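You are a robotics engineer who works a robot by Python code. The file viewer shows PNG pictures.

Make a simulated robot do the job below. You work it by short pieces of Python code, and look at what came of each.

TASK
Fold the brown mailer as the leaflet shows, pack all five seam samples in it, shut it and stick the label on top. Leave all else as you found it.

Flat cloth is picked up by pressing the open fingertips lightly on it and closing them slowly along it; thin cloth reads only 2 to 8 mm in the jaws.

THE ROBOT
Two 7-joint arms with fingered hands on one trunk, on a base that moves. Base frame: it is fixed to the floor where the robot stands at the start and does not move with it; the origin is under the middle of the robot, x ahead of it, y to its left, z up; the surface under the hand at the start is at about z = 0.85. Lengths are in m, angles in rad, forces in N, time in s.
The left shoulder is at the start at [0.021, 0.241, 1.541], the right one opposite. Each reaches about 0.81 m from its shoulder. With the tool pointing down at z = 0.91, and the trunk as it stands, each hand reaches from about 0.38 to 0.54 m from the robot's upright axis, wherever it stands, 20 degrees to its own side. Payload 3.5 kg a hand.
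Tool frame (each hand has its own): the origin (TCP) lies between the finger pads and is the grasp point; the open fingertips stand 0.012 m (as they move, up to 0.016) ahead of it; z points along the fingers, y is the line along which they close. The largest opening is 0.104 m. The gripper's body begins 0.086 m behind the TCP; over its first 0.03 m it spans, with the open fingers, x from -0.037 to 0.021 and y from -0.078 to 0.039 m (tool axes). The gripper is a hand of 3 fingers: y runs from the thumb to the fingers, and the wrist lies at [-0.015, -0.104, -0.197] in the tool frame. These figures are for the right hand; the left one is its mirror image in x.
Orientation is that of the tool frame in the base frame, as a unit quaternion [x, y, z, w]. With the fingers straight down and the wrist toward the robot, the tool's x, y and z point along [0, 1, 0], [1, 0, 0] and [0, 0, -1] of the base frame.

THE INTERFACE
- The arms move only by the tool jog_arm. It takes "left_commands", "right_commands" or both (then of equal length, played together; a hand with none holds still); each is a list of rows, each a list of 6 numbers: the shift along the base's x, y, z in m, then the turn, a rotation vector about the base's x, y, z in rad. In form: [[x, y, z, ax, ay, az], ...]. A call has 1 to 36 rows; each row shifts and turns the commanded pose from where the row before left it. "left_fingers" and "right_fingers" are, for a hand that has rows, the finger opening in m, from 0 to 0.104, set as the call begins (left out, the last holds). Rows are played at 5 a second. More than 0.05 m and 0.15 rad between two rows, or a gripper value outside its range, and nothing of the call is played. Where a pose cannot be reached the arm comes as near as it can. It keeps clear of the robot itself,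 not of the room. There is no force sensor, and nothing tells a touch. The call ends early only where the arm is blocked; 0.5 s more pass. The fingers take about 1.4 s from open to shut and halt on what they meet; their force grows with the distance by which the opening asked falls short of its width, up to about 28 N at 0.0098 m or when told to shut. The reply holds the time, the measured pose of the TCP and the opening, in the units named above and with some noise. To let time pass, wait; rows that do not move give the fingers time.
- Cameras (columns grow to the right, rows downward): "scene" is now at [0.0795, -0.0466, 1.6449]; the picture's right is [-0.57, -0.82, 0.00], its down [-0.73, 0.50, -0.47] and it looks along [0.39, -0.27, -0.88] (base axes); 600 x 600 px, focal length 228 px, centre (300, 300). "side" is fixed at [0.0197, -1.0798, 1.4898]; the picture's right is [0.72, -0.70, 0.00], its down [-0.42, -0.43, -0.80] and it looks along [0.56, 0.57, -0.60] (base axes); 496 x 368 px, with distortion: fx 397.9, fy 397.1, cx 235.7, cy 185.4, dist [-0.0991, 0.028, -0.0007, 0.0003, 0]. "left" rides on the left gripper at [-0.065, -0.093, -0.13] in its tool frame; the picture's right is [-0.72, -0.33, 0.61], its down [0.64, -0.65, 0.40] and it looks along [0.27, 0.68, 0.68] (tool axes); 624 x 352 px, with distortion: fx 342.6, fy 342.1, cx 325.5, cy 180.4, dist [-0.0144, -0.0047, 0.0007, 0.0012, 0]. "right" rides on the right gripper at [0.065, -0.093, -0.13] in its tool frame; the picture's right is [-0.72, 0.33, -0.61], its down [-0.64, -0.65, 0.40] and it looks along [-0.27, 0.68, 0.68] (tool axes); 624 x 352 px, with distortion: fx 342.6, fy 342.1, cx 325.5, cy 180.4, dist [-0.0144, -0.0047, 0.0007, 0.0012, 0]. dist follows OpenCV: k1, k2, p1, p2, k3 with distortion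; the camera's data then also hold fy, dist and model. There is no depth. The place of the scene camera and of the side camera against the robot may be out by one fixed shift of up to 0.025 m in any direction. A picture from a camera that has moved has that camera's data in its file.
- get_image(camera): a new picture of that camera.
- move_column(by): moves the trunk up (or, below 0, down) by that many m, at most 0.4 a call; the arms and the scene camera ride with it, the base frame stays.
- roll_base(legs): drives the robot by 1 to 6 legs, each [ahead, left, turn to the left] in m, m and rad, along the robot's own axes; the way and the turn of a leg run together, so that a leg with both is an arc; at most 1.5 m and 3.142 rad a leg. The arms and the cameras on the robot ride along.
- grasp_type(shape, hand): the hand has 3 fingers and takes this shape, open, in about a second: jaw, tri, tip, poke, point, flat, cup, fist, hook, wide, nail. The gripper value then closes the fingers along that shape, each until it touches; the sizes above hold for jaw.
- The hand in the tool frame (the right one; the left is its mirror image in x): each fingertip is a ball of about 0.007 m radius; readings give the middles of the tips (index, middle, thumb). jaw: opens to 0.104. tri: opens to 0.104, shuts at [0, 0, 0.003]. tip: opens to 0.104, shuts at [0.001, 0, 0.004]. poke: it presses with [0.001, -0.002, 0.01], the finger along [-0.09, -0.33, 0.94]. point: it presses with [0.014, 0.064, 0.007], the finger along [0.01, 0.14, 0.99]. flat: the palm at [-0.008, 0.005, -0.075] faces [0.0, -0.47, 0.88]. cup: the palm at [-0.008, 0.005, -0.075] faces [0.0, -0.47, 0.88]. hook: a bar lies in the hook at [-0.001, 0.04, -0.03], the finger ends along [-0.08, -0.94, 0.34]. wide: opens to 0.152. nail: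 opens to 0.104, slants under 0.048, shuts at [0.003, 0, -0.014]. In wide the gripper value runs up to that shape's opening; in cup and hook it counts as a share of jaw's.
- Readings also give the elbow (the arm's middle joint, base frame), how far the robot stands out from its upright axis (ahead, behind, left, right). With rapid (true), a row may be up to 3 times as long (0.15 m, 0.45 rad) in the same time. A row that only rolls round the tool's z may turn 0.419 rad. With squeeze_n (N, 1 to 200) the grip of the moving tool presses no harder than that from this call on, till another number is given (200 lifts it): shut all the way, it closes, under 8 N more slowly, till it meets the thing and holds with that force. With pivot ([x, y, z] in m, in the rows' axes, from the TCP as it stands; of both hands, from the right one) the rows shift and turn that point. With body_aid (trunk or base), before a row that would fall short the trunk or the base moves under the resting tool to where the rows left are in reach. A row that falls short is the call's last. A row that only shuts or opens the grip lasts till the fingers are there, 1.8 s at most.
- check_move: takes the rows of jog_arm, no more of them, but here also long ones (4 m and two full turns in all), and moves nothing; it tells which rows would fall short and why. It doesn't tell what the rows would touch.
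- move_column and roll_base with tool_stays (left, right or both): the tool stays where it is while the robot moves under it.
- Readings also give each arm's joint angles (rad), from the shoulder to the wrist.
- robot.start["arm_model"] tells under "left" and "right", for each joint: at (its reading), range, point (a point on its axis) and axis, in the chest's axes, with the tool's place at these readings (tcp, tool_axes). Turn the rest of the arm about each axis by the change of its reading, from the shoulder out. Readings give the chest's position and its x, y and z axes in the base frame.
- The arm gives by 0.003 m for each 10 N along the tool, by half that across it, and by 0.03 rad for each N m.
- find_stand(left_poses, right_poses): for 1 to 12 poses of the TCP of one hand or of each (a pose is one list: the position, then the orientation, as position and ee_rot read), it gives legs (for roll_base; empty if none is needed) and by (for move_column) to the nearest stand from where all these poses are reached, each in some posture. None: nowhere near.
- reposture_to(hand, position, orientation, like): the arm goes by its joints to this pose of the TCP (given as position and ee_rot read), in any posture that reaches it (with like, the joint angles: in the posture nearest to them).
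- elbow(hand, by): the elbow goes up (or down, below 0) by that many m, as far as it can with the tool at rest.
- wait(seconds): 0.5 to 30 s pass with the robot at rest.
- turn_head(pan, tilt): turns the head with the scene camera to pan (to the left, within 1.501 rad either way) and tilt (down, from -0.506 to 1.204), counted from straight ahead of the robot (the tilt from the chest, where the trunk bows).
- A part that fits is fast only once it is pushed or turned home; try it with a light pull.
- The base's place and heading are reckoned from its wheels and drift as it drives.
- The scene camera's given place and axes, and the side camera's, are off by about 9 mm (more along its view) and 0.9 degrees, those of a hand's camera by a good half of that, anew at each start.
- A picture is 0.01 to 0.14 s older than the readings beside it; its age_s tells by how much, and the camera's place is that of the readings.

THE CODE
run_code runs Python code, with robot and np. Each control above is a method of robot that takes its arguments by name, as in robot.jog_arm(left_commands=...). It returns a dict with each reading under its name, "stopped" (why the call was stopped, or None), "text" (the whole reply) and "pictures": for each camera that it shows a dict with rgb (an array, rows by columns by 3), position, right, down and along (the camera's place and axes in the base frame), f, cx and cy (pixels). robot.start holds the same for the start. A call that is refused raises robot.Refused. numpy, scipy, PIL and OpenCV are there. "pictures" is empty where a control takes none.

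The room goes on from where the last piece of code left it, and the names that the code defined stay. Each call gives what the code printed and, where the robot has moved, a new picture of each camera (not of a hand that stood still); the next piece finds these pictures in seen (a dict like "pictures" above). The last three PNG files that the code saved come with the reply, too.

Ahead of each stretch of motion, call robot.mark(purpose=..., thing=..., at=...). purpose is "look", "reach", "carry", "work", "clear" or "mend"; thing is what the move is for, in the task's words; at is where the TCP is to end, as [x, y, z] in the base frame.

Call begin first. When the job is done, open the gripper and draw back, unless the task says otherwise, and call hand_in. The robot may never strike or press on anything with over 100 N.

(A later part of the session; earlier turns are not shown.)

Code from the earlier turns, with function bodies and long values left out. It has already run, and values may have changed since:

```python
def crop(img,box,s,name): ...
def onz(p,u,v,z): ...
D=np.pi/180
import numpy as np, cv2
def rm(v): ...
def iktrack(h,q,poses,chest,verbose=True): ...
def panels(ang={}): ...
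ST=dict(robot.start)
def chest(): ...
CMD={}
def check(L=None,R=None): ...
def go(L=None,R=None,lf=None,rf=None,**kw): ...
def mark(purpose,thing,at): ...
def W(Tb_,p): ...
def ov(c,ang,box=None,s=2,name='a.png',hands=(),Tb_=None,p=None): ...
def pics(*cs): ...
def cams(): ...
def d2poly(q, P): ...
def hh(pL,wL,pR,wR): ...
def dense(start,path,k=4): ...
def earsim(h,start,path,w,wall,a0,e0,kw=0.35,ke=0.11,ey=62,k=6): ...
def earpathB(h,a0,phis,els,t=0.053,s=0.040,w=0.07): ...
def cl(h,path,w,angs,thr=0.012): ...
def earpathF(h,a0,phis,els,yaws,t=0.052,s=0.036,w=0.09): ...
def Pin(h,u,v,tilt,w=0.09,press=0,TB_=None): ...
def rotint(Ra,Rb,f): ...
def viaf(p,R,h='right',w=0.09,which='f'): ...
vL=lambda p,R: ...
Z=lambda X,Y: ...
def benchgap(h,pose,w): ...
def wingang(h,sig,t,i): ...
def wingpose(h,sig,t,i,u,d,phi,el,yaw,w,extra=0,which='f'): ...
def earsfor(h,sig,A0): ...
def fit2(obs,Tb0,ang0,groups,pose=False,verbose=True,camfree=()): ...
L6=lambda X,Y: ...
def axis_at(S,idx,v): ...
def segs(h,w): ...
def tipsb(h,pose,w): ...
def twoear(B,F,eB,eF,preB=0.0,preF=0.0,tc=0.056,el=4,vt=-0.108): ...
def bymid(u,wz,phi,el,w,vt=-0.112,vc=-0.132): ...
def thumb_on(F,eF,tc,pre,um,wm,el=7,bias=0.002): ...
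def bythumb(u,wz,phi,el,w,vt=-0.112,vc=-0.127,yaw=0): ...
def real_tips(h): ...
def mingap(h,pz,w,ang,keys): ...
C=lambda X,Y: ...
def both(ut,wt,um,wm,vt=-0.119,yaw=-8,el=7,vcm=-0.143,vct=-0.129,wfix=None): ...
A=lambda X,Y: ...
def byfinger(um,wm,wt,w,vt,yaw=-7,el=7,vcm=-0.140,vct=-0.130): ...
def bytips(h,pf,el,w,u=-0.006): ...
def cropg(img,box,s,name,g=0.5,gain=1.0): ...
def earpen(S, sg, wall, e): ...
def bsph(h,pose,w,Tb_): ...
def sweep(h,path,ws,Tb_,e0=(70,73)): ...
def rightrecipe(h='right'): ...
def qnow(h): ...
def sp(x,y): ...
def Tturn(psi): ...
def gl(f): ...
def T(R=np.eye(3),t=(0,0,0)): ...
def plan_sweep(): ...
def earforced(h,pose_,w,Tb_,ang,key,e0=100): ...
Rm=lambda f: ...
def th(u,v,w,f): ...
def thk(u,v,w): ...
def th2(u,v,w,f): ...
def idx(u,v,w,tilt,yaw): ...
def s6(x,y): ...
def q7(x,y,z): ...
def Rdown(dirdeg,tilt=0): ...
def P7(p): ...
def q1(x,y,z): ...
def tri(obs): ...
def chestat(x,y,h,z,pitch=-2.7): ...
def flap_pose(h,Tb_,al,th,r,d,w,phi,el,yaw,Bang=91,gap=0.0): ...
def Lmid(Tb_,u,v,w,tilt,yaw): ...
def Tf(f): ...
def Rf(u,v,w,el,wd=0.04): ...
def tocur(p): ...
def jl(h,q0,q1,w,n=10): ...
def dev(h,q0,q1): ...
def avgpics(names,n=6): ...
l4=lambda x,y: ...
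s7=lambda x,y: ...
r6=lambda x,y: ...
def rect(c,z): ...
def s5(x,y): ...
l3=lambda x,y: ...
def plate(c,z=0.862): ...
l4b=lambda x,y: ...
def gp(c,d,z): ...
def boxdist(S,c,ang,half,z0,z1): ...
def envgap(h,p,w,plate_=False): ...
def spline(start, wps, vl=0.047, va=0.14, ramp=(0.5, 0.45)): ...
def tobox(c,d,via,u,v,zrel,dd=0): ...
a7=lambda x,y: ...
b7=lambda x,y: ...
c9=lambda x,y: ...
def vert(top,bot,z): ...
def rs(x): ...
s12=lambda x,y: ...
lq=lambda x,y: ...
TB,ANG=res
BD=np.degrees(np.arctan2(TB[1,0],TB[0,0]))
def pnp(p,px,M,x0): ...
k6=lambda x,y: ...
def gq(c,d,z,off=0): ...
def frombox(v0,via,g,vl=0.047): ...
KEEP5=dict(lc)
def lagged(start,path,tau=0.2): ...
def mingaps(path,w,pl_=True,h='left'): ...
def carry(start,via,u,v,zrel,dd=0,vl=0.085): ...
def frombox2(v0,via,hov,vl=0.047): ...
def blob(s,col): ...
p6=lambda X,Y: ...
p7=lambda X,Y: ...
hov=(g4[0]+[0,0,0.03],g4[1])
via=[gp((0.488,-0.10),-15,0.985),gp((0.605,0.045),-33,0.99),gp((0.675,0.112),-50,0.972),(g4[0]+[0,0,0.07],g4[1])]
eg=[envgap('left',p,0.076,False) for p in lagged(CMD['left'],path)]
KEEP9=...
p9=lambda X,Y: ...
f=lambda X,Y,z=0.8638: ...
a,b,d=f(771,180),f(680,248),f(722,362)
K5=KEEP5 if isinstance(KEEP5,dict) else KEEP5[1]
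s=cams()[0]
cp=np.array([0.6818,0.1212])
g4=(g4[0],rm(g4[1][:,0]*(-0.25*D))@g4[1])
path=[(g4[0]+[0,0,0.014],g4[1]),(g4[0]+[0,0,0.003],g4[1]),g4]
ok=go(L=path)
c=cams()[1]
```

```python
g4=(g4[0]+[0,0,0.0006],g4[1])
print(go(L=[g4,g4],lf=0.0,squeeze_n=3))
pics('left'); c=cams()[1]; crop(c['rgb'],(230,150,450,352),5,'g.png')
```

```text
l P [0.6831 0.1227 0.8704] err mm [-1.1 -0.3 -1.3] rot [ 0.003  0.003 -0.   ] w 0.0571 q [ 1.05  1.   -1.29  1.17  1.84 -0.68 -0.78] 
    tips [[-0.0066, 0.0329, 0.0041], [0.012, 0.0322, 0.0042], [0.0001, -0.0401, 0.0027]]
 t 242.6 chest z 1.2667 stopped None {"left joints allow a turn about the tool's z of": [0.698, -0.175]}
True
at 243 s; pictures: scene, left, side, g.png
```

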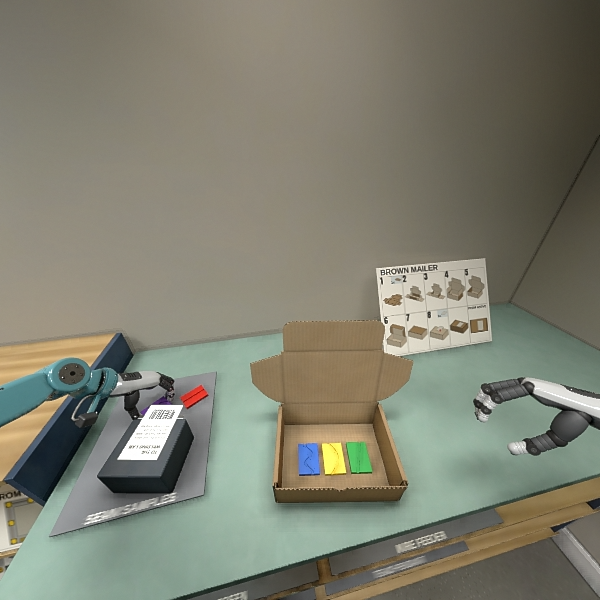

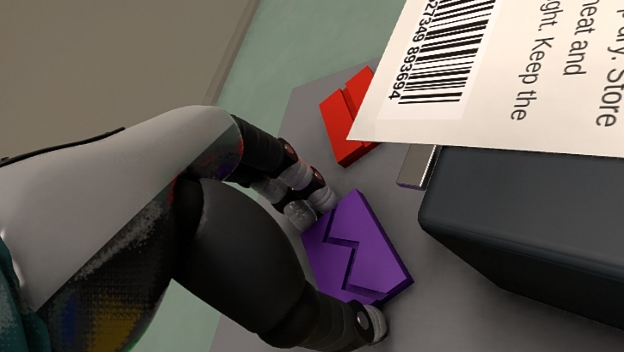

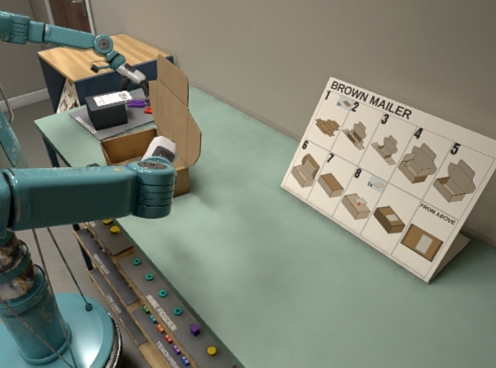

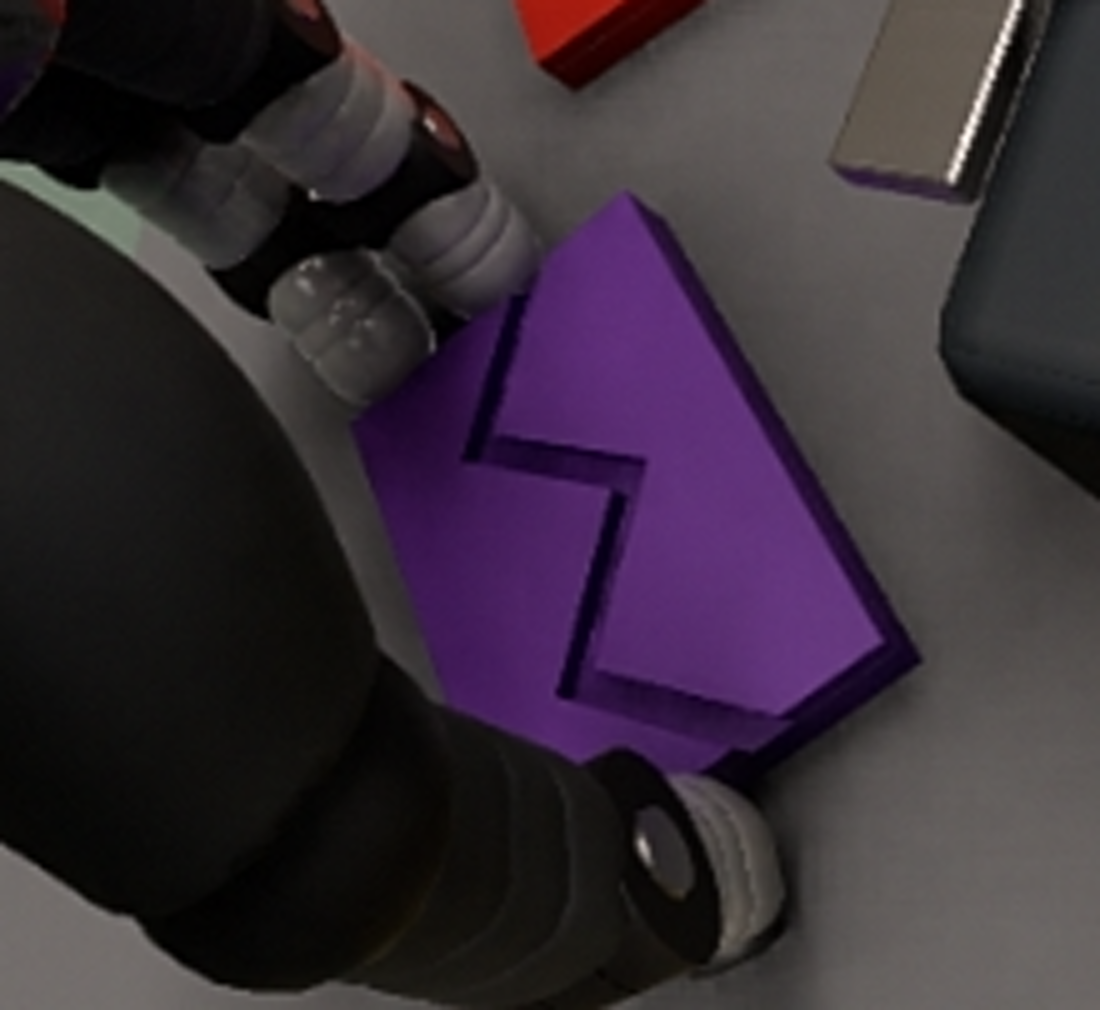

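```python
via=[gp((0.683,0.121),-52,0.955),gp((0.665,0.085),-44,0.992),gp((0.585,-0.005),-28,1.0),gp((0.492,-0.11),-15,0.996)]
path=carry(g4,via,u=0.0,v=0.032,zrel=0.8763,vl=0.048)
eg=[envgap('left',p,0.057,True) for p in lagged(CMD['left'],path)]
print(len(path),mingaps(path,0.057)); print([envgap('left',p,0.057,True) for p in path]); 
mn=lambda k:min([e[1] for e in eg if e[0]==k]+[99]); print(mn('dL'),mn('lab'),mn('disp'))
if check(L=path) and mn('dL')>=20 and mn('lab')>=15 and mn('disp')>=12:
    mark('carry','purple seam sample',path[-1][0]); print(go(L=path))
```

```text
16 (('lab', 17), ('lab', 14))
[('disp', 29), ('lab', 22), ('lab', 26), ('lab', 44), ('lab', 49), ('lab', 52), ('disp', 56), ('dL', 48), ('dL', 35), ('dL', 32), ('dL', 29), ('lid', 26), ('lid', 23), ('lid', 20), ('B', 18), ('B', 18)]
26 14 28
check(16 rows/1): every row is in reach
at 243 s; pictures: scene, side
```

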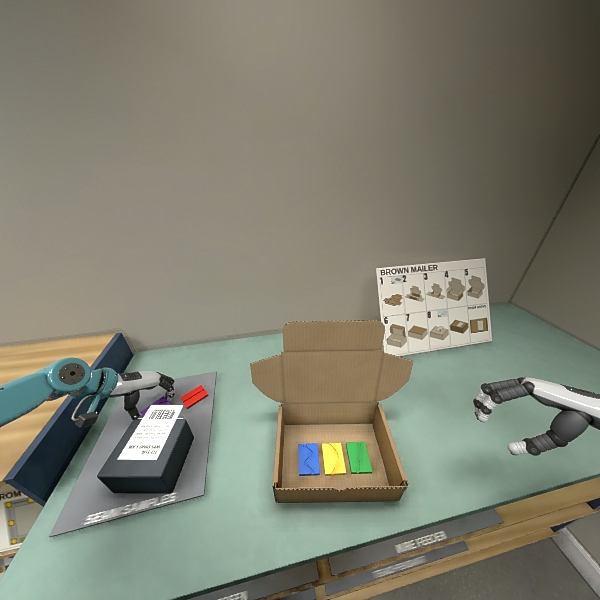

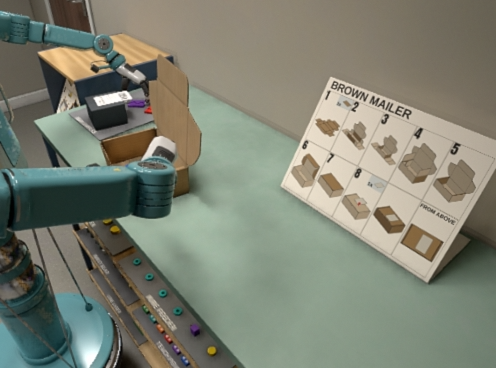

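```python
via=[gp((0.688,0.124),-52,0.958),gp((0.672,0.088),-44,0.995),gp((0.585,-0.005),-28,1.0),gp((0.492,-0.11),-15,0.996)]
path=carry(g4,via,u=0.0,v=0.032,zrel=0.8763,vl=0.048)
eg=[envgap('left',p,0.057,True) for p in lagged(CMD['left'],path)]
print(len(path),mn('dL'),mn('lab'),mn('disp'))
if check(L=path) and mn('dL')>=20 and mn('lab')>=15 and mn('disp')>=12:
    mark('carry','purple seam sample',path[-1][0]); print(go(L=path))
```

```text
16 25 18 28
check(16 rows/1): every row is in reach
 l P [ 0.4583 -0.2537  0.8751] err mm [-0.5 -1.2 -1.2] rot [ 0.008  0.006 -0.006] w 0.0563 q [ 1.11  0.14 -1.65  1.71  0.38 -1.55  1.65] 
    tips [[-0.006, 0.0318, 0.0041], [0.012, 0.0322, 0.0042], [-0.0008, -0.0393, 0.0034]]
 t 246.2 chest z 1.266 stopped None {"left joints allow a turn about the tool's z of": [1.222, -1.571]}
True
at 246 s; pictures: scene, left, side
```

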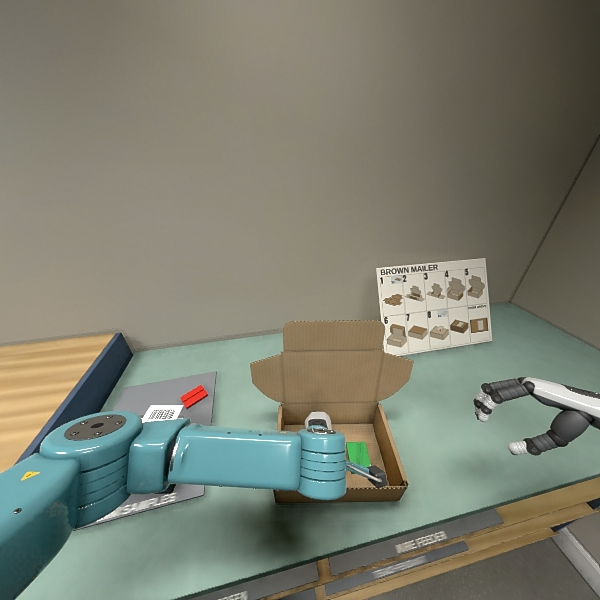

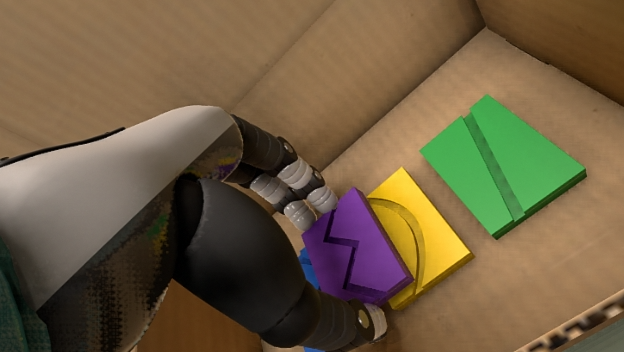

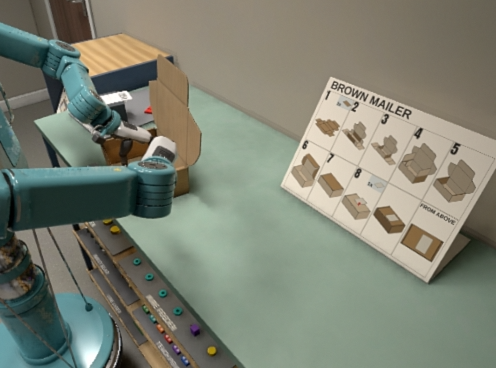

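```python
cr=np.array([0.6945,0.0285]); dr=-62.2
for d,off,w in [(dr,-0.006,0.076),(dr+90,-0.002,0.062)]:
    g5=gq(cr,d,0.8716,off); hov=(g5[0]+[0,0,0.025],g5[1])
    k=(d-BD)
    via=[gp((0.492,-0.11),BD+0.02*k,0.985),gp((0.60,-0.03),BD+0.45*k,0.988),gp((g5[0][0]-0.004,g5[0][1]-0.008),BD+0.92*k,0.97),(g5[0]+[0,0,0.065],g5[1])]
    wp=[gp(W(TB,[0,0.032,0]),BD,0.905),gp(W(TB,[-0.004,0.042,0]),BD,0.945),gp(W(TB,[-0.006,0.09,0]),BD,0.975)]+via+[hov]
    path=[CMD['left']]+spline(CMD['left'],wp,vl=0.047)
    eg=[envgap('left',p,w,False) for p in lagged(CMD['left'],path+[g5])]
    print(d,len(path),[(k_,mn(k_)) for k_ in('dL','lab','disp','B','lid')],envgap('left',g5,w)); print(check(L=path+[g5]))
    _=iktrack('left',qnow('left'),[path[i] for i in range(len(path))]+[g5],chest(),False); 
    if d==dr: keep=(g5,path)
```

```text
-62.2 15 [('dL', 17), ('lab', 18), ('disp', 43), ('B', 14), ('lid', 16)] ('lab', 18)
check(16 rows/1): every row is in reach
True
27.799999999999997 14 [('dL', 22), ('lab', 27), ('disp', 55), ('B', 17), ('lid', 20)] ('lab', 29)
check(15 rows/1): every row is in reach
True
at 246 s; pictures: scene, side
```

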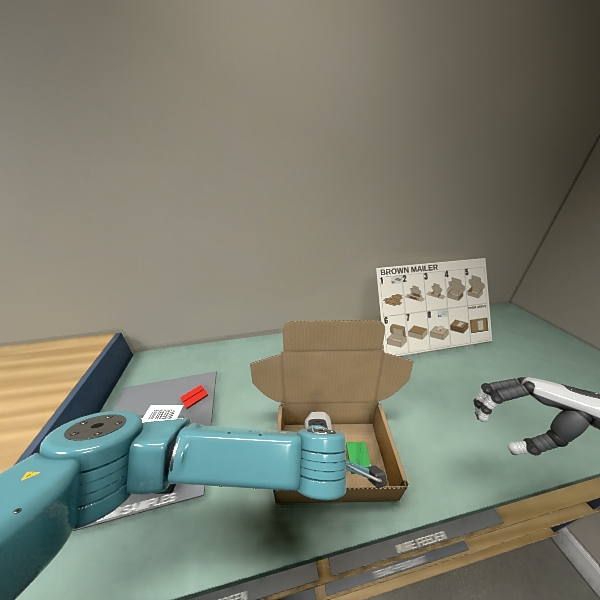

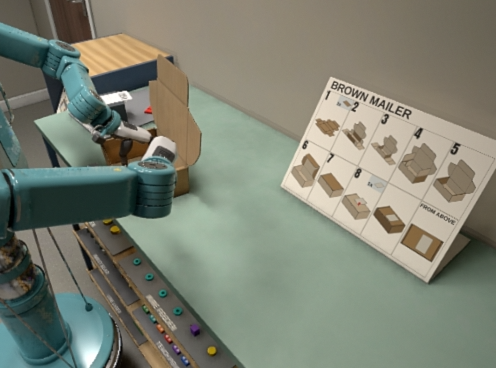

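```python
via=[gp((0.487,-0.10),BD+3,0.985),gp((0.595,-0.02),BD+20,0.988),gp((g5[0][0]-0.002,g5[0][1]-0.003),BD+39,0.97),(g5[0]+[0,0,0.065],g5[1])]
wp=[gp(W(TB,[-0.002,0.032,0]),BD,0.905),gp(W(TB,[-0.006,0.042,0]),BD,0.945),gp(W(TB,[-0.012,0.09,0]),BD,0.975)]+via+[hov]
path=[CMD['left']]+spline(CMD['left'],wp,vl=0.047)
eg=[envgap('left',p,0.073,False) for p in lagged(CMD['left'],path)]
print(len(path),[(k_,mn(k_)) for k_ in('dL','lab','disp','B','lid','F','sL','iL','tL')])
if check(L=path) and mn('dL')>=20 and mn('lab')>=18:
    mark('reach','red seam sample',g5[0]); print(go(L=path,lf=0.073))
    avgpics(['left'],3); c=cams()[1]; KEEP11=dict(c); crop(c['rgb'],(0,0,624,352),2,'g.png')
```

```text
15 [('dL', 32), ('lab', 26), ('disp', 50), ('B', 15), ('lid', 18), ('F', 28), ('sL', 33), ('iL', 25), ('tL', 28)]
check(15 rows/1): every row is in reach
 l P [0.6942 0.0266 0.8946] err mm [-1.2 -0.1 -2. ] rot [0.002 0.007 0.001] w 0.0733 q [ 1.17  0.65 -1.39  1.42  0.55 -1.4   1.63] 
    tips [[-0.0056, 0.0432, 0.004], [0.0119, 0.0442, 0.0047], [-0.0003, -0.0452, 0.0027]]
 t 250.5 chest z 1.2668 stopped None {"left joints allow a turn about the tool's z of": [1.222, -1.047]}
True
at 251 s; pictures: scene, left, side, g.png
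```

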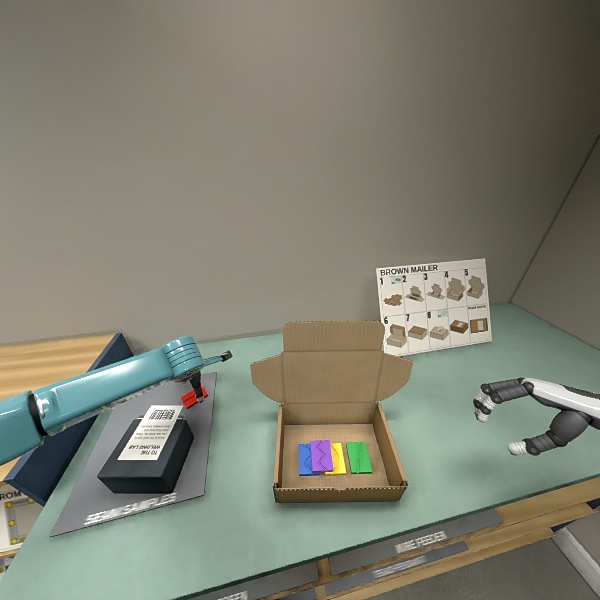

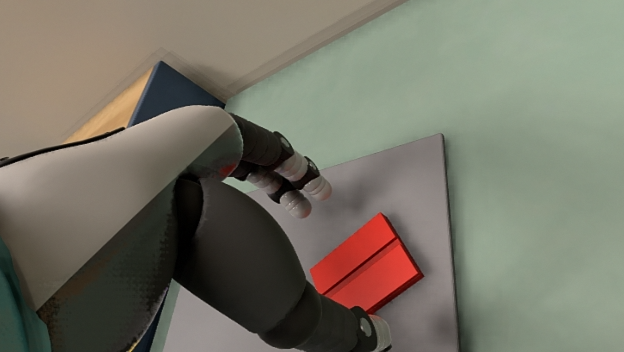

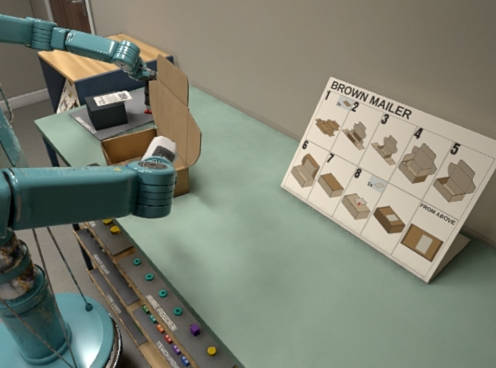

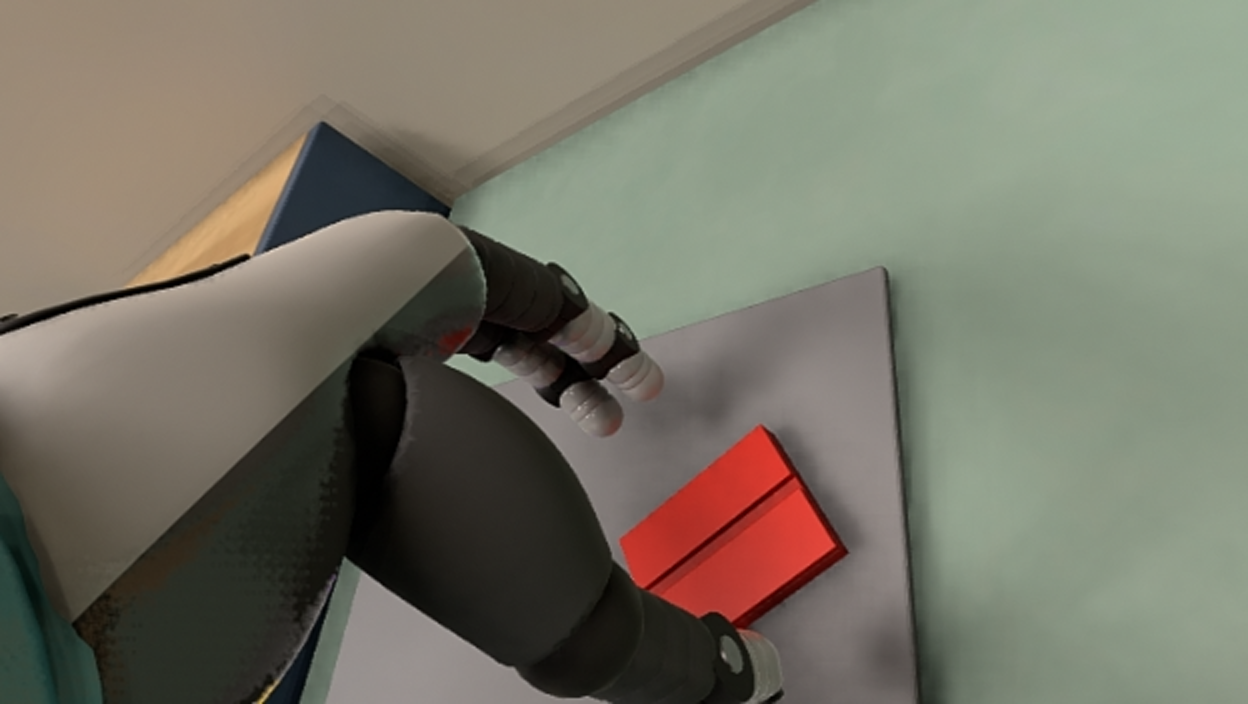

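```python
f=lambda X,Y,z=0.8638: onz(KEEP11,*p9(X,Y),z)[:2]
a,b,d=f(760,424),f(619,540),f(840,546); cr2=(b+d)/2; ang=np.degrees(np.arctan2(*(a-b)[::-1]))
print('red',cr2.round(4),np.linalg.norm(a-b).round(4),np.linalg.norm(a-d).round(4),ang.round(1),np.degrees(np.arctan2(*(a-d)[::-1])).round(1))
if np.linalg.norm(cr2-cr)<0.005:
    g5=gq(cr2*0.7+cr*0.3,ang+90,0.8719,-0.002); g5=(g5[0]+g5[1][:,1]*0.002,rm(g5[1][:,0]*(-0.2*D))@g5[1])
    ok=go(L=[(g5[0]+[0,0,0.011],g5[1]),(g5[0]+[0,0,0.002],g5[1]),g5],lf=0.06)
    if ok and 0.869<ST['left_position'][2]<0.8709:
        print(go(L=[g5,g5],lf=0.0,squeeze_n=3))
    pics('left'); c=cams()[1]; crop(c['rgb'],(230,150,450,352),5,'g.png')
```

```text
red [0.694  0.0319] 0.0607 0.0453 -61.6 29.8
 l P [0.695  0.0294 0.8706] err mm [-1.8 -0.7 -1.3] rot [-0.     0.001  0.003] w 0.0606 q [ 1.15  0.64 -1.43  1.37  0.53 -1.34  1.67] 
    tips [[-0.0057, 0.0362, 0.0037], [0.0109, 0.0376, 0.0045], [-0.0003, -0.0383, 0.0029]]
 t 251.5 chest z 1.2664 stopped None {"left joints allow a turn about the tool's z of": [1.047, -1.047]}
 l P [0.6951 0.0296 0.8706] err mm [-1.7 -0.5 -1.3] rot [-0.     0.001  0.003] w 0.0395 q [ 1.15  0.64 -1.43  1.37  0.52 -1.34  1.67] 
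    tips [[-0.0058, 0.0243, 0.0041], [0.0109, 0.0255, 0.0042], [0.0003, -0.0312, 0.0026]]
 t 253.1 chest z 1.2664 stopped None {"left joints allow a turn about the tool's z of": [1.047, -1.047]}
True
at 253 s; pictures: scene, left, side, g.png
```

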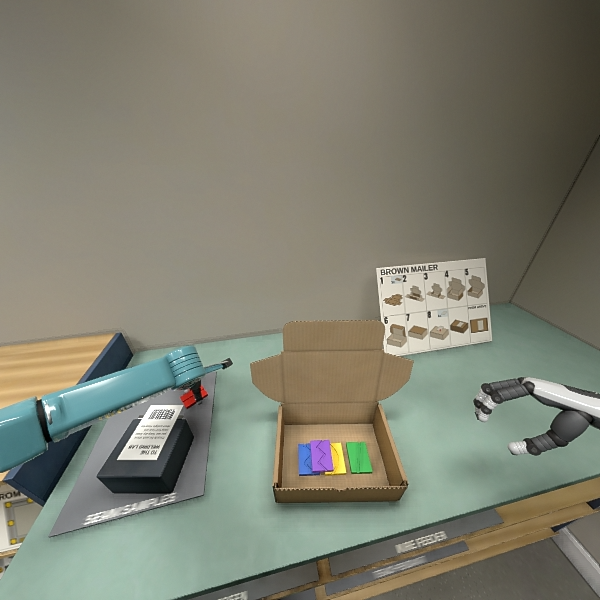

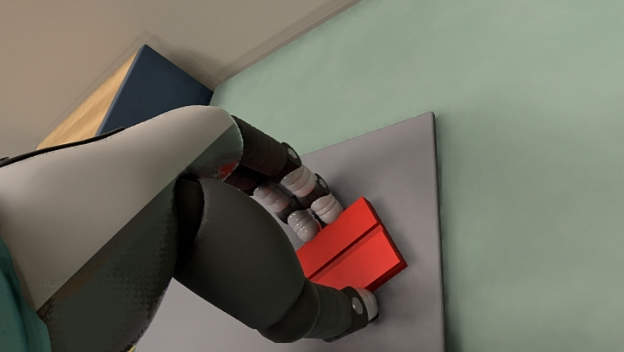

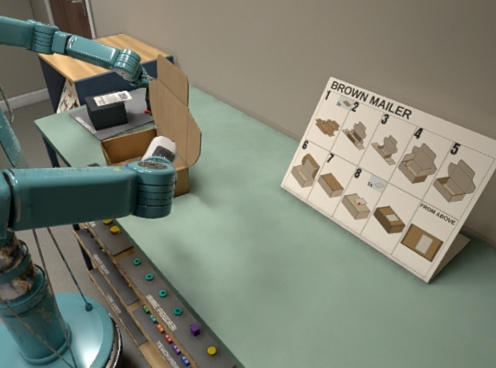

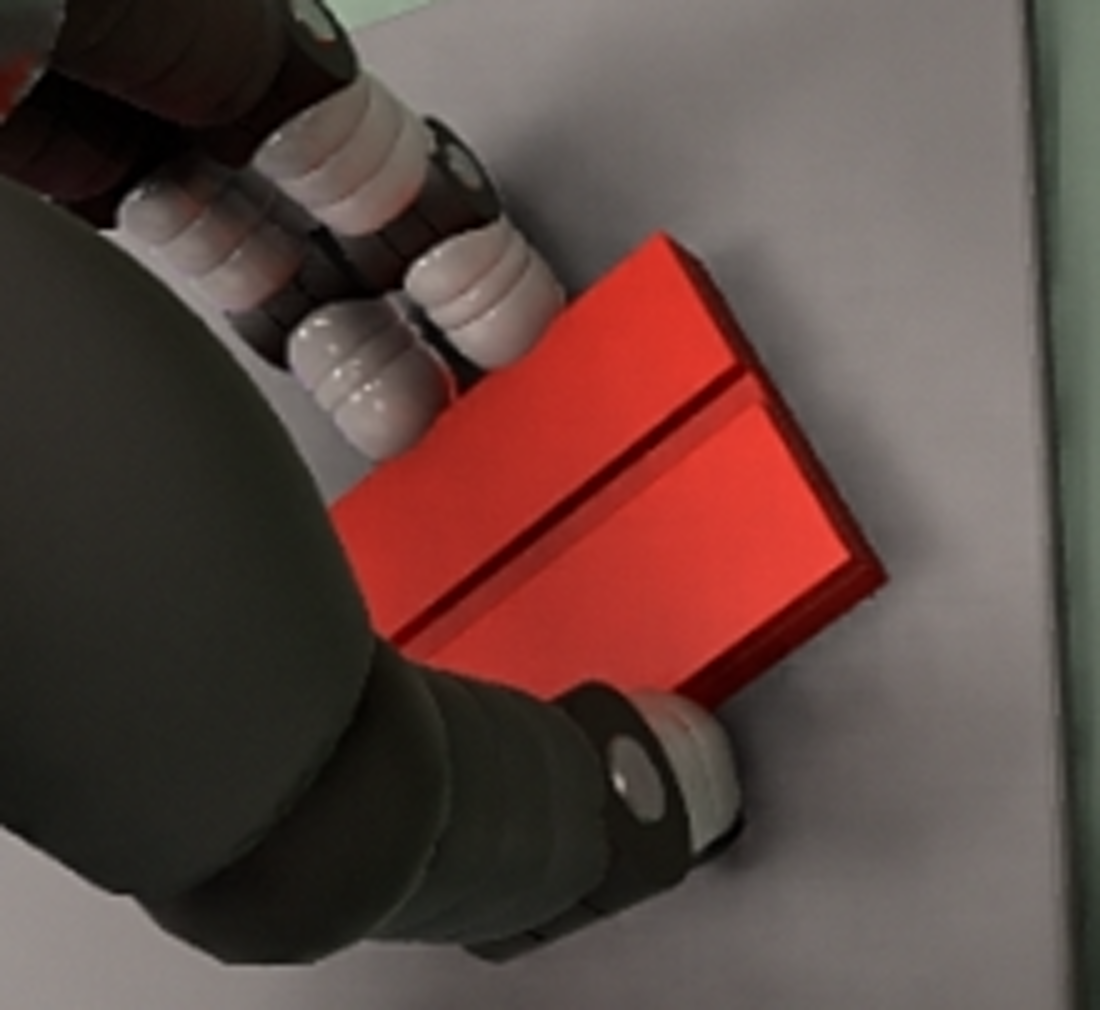

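```python
print(blob(cams()[0],'p'))
via=[gp((0.698,0.028),27,0.955),gp((0.675,0.012),22,0.992),gp((0.575,-0.04),4,1.0),gp((0.485,-0.13),-10,0.996)]
path=carry(g5,via,u=-0.001,v=-0.036,zrel=0.8768,vl=0.048)
eg=[envgap('left',p,0.042,True) for p in lagged(CMD['left'],path)]
print(len(path),[(k_,mn(k_)) for k_ in('dL','lab','disp','B','lid','F','sL','iL','tL')])
if check(L=path) and mn('dL')>=20 and mn('lab')>=15 and mn('disp')>=12:
    mark('carry','red seam sample',path[-1][0]); print(go(L=path))
```

```text
None
16 [('dL', 26), ('lab', 29), ('disp', 58), ('B', 22), ('lid', 23), ('F', 99), ('sL', 99), ('iL', 99), ('tL', 99)]
check(16 rows/1): every row is in reach
 l P [ 0.4406 -0.3191  0.874 ] err mm [-0.6 -0.9 -2.8] rot [0.004 0.005 0.007] w 0.0395 q [ 1.09 -0.09 -1.62  1.46  0.37 -1.54  1.63] 
    tips [[-0.0058, 0.0243, 0.0041], [0.0108, 0.0244, 0.0034], [0.0003, -0.0312, 0.0026]]
 t 256.7 chest z 1.2663 stopped None {"left joints allow a turn about the tool's z of": [1.396, -0.698]}
True
at 257 s; pictures: scene, left, side
```

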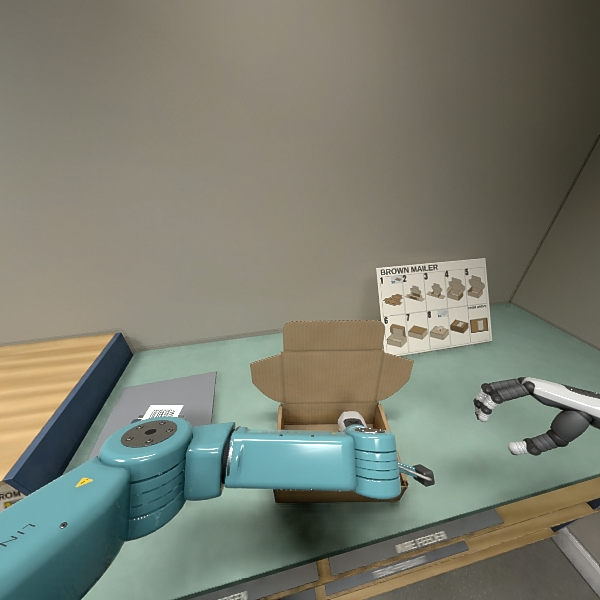

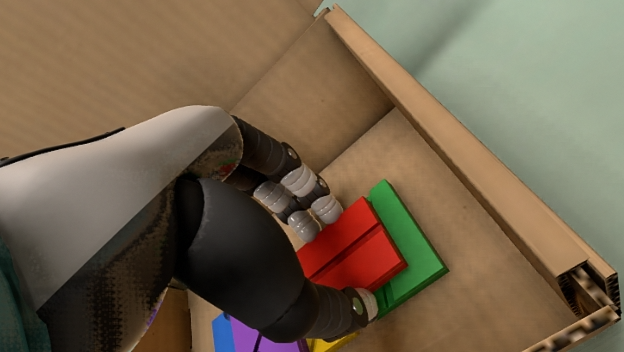

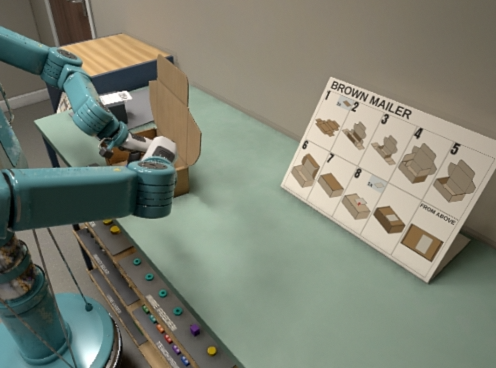

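```python
avgpics(['scene','left','right'],3); KEEP12=[dict(x) for x in cams()]
print(ANG)
```

```text
## clear ('h', 'pz', 'w', 'Tb_', 'ang', 'thr', 'other') (0.012, None) ('hsph', 'caps', 'polys', 'items', 'startswith', 'poly_dist', 'argmin', 'tabled', 'np', 'linalg', 'norm', 'min') 

## hsph ('h', 'pz', 'w') None ('caps', 'np', 'c_', 'T') 

## polys ('Tb', 'ang') ({},) ('panels', 'items', 'np', 'array', 'T') 

## pt ('Tb', 'ang', 'panel', 'u', 'v', 'w') (0,) ('panels', 'np', 'array') 

## iktrack ('h', 'q', 'poses', 'chest', 'verbose') (True,) ('fk', 'T', 'np', 'asarray', 'int', 'max', 'ceil', 'linalg', 'norm', 'rv', 'interp', 'ikstep', 'print', 'round', 'append') 

{'B': np.float64(86.86977086705488), 'F': np.float64(84.31158589775752), 'sL': 90, 'tL': 90, 'iL': 90, 'eBL': 90, 'eFL': 90, 'eBR': 90, 'eFR': 90, 'lid': np.float64(-2.874504347758282), 'sR': 90, 'tR': 90, 'iR': 90}
at 257 s; pictures: none, as the robot has not moved
```

```python
avgpics(['side'],4); sd=cams()[3]
crop(sd['rgb'],(275,70,496,290),5,'l.png')
crop(KEEP12[2]['rgb'],(0,0,624,352),2,'r.png')
ov('left',ANG,(0,0,624,352),2,'o.png',(),TB)
```

```text
at 257 s; pictures: l.png, r.png, o.png
```

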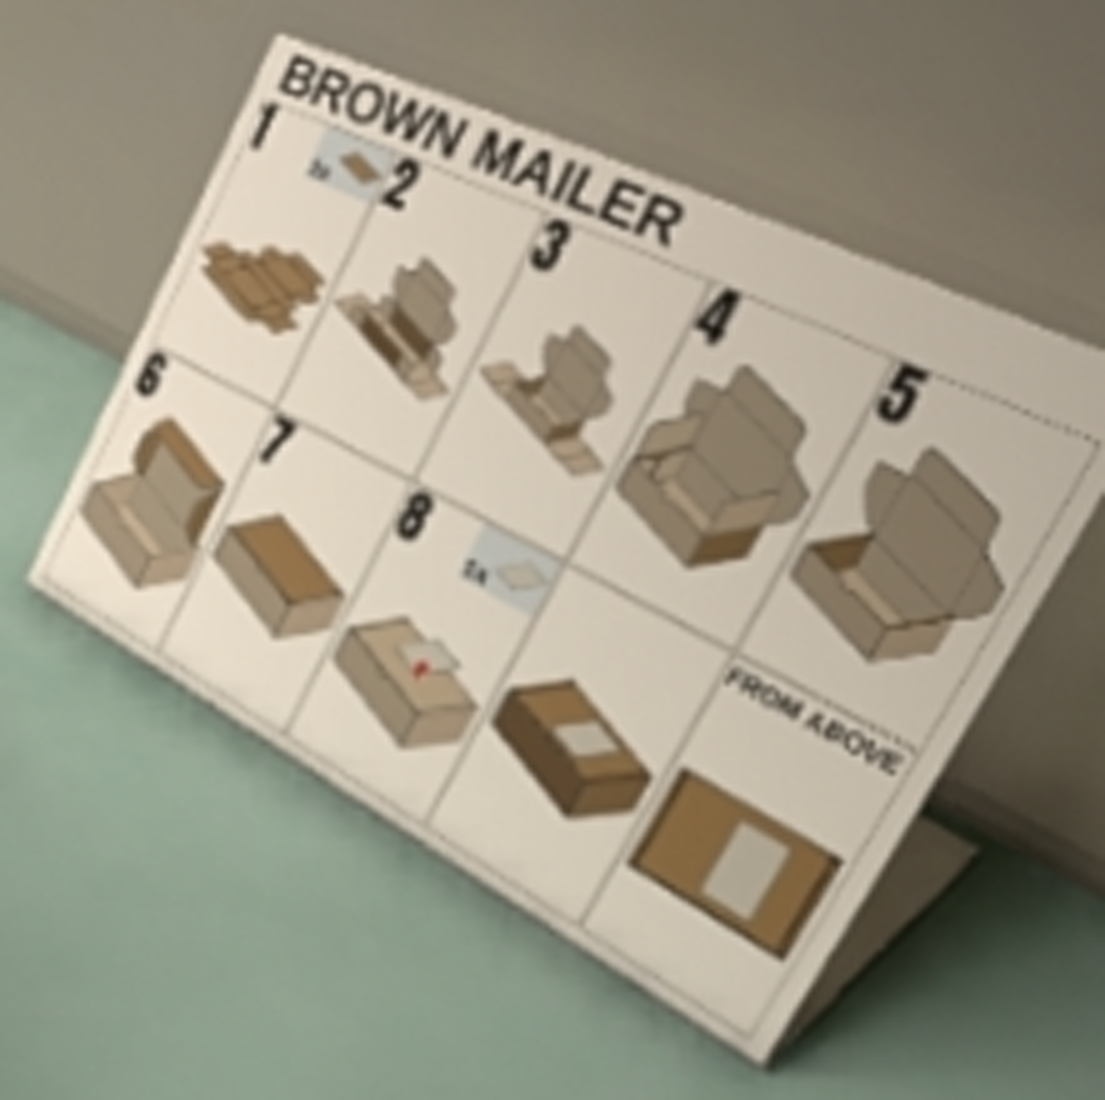

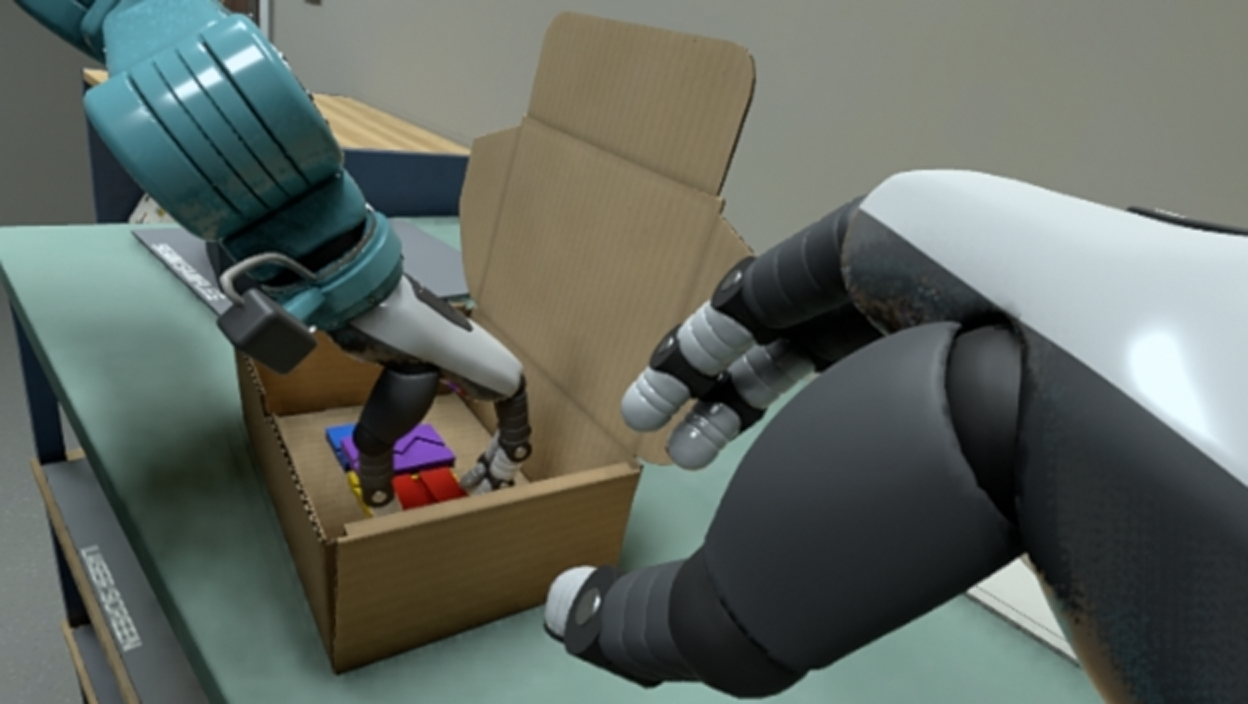

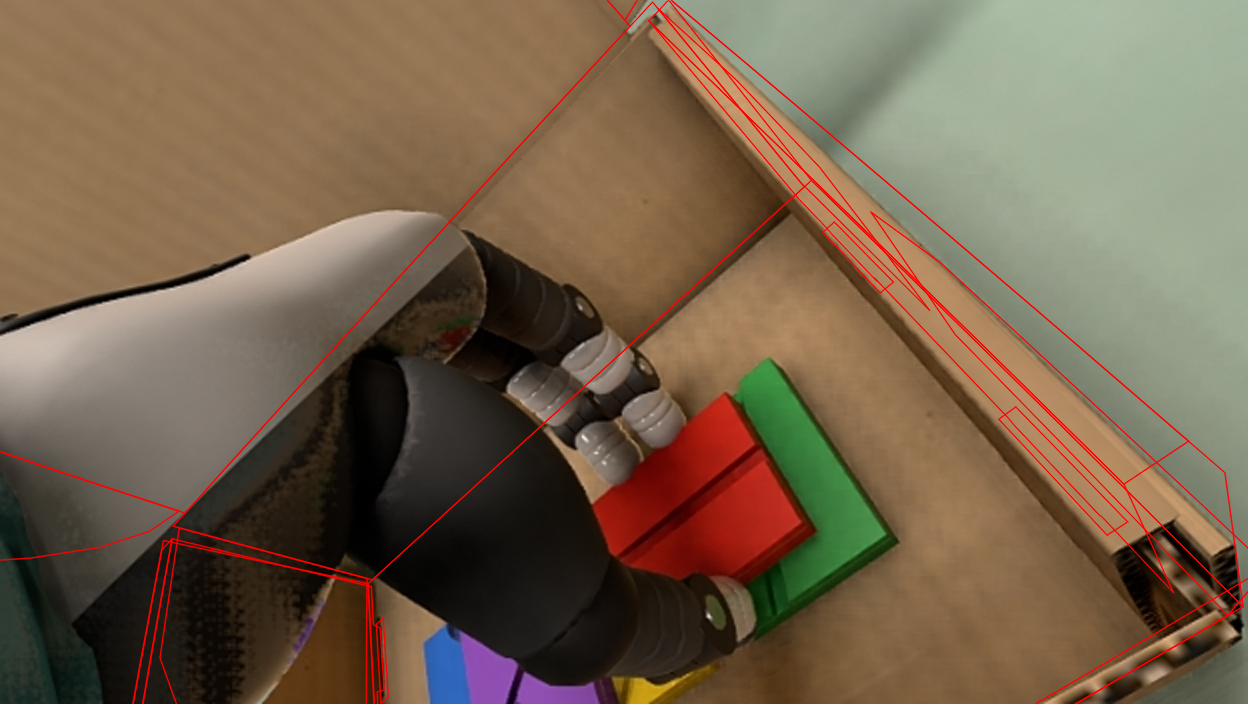

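```python
ov('right',ANG,(100,0,400,352),4,'o.png',(),TB)
crop(KEEP12[2]['rgb'],(100,0,400,352),4,'r.png')
for k,v in panels(ANG).items():
    if k in('lid','tuck','dL','dR','F','B','sR','iR','tR'): print(k,np.round(v[1],4).tolist())
```

```text
F [[-0.0775, 0.1165], [-0.156, 0.1165], [-0.156, 0.011], [-0.148, 0.007], [-0.145, 0.0], [-0.148, -0.007], [-0.156, -0.011], [-0.156, -0.1165], [-0.0775, -0.1165]]
B [[0.0775, 0.1165], [0.156, 0.1165], [0.156, -0.1165], [0.0775, -0.1165]]
lid [[0.156, 0.1085], [0.3015, 0.1085], [0.3075, 0.103], [0.3075, -0.103], [0.3015, -0.1085], [0.156, -0.1085]]
tuck [[0.3075, 0.103], [0.3605, 0.103], [0.3745, 0.097], [0.3805, 0.083], [0.3805, -0.083], [0.3745, -0.097], [0.3605, -0.103], [0.3075, -0.103]]
dL [[0.158, 0.1085], [0.161, 0.1225], [0.17, 0.1375], [0.185, 0.1525], [0.204, 0.1665], [0.225, 0.1775], [0.279, 0.1775], [0.301, 0.1085]]
sR [[-0.0775, -0.1195], [-0.0775, -0.199], [0.0775, -0.199], [0.0775, -0.1195]]
tR [[-0.0735, -0.199], [-0.0735, -0.206], [0.0735, -0.206], [0.0735, -0.199]]
iR [[-0.0735, -0.206], [-0.071, -0.282], [-0.054, -0.282], [-0.053, -0.285], [-0.028, -0.285], [-0.027, -0.282], [0.027, -0.282], [0.028, -0.285], [0.053, -0.285], [0.054, -0.282], [0.071, -0.282], [0.0735, -0.206]]
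dR [[0.158, -0.1085], [0.161, -0.1225], [0.17, -0.1375], [0.185, -0.1525], [0.204, -0.1665], [0.225, -0.1775], [0.279, -0.1775], [0.301, -0.1085]]
at 257 s; pictures: o.png, r.png
```

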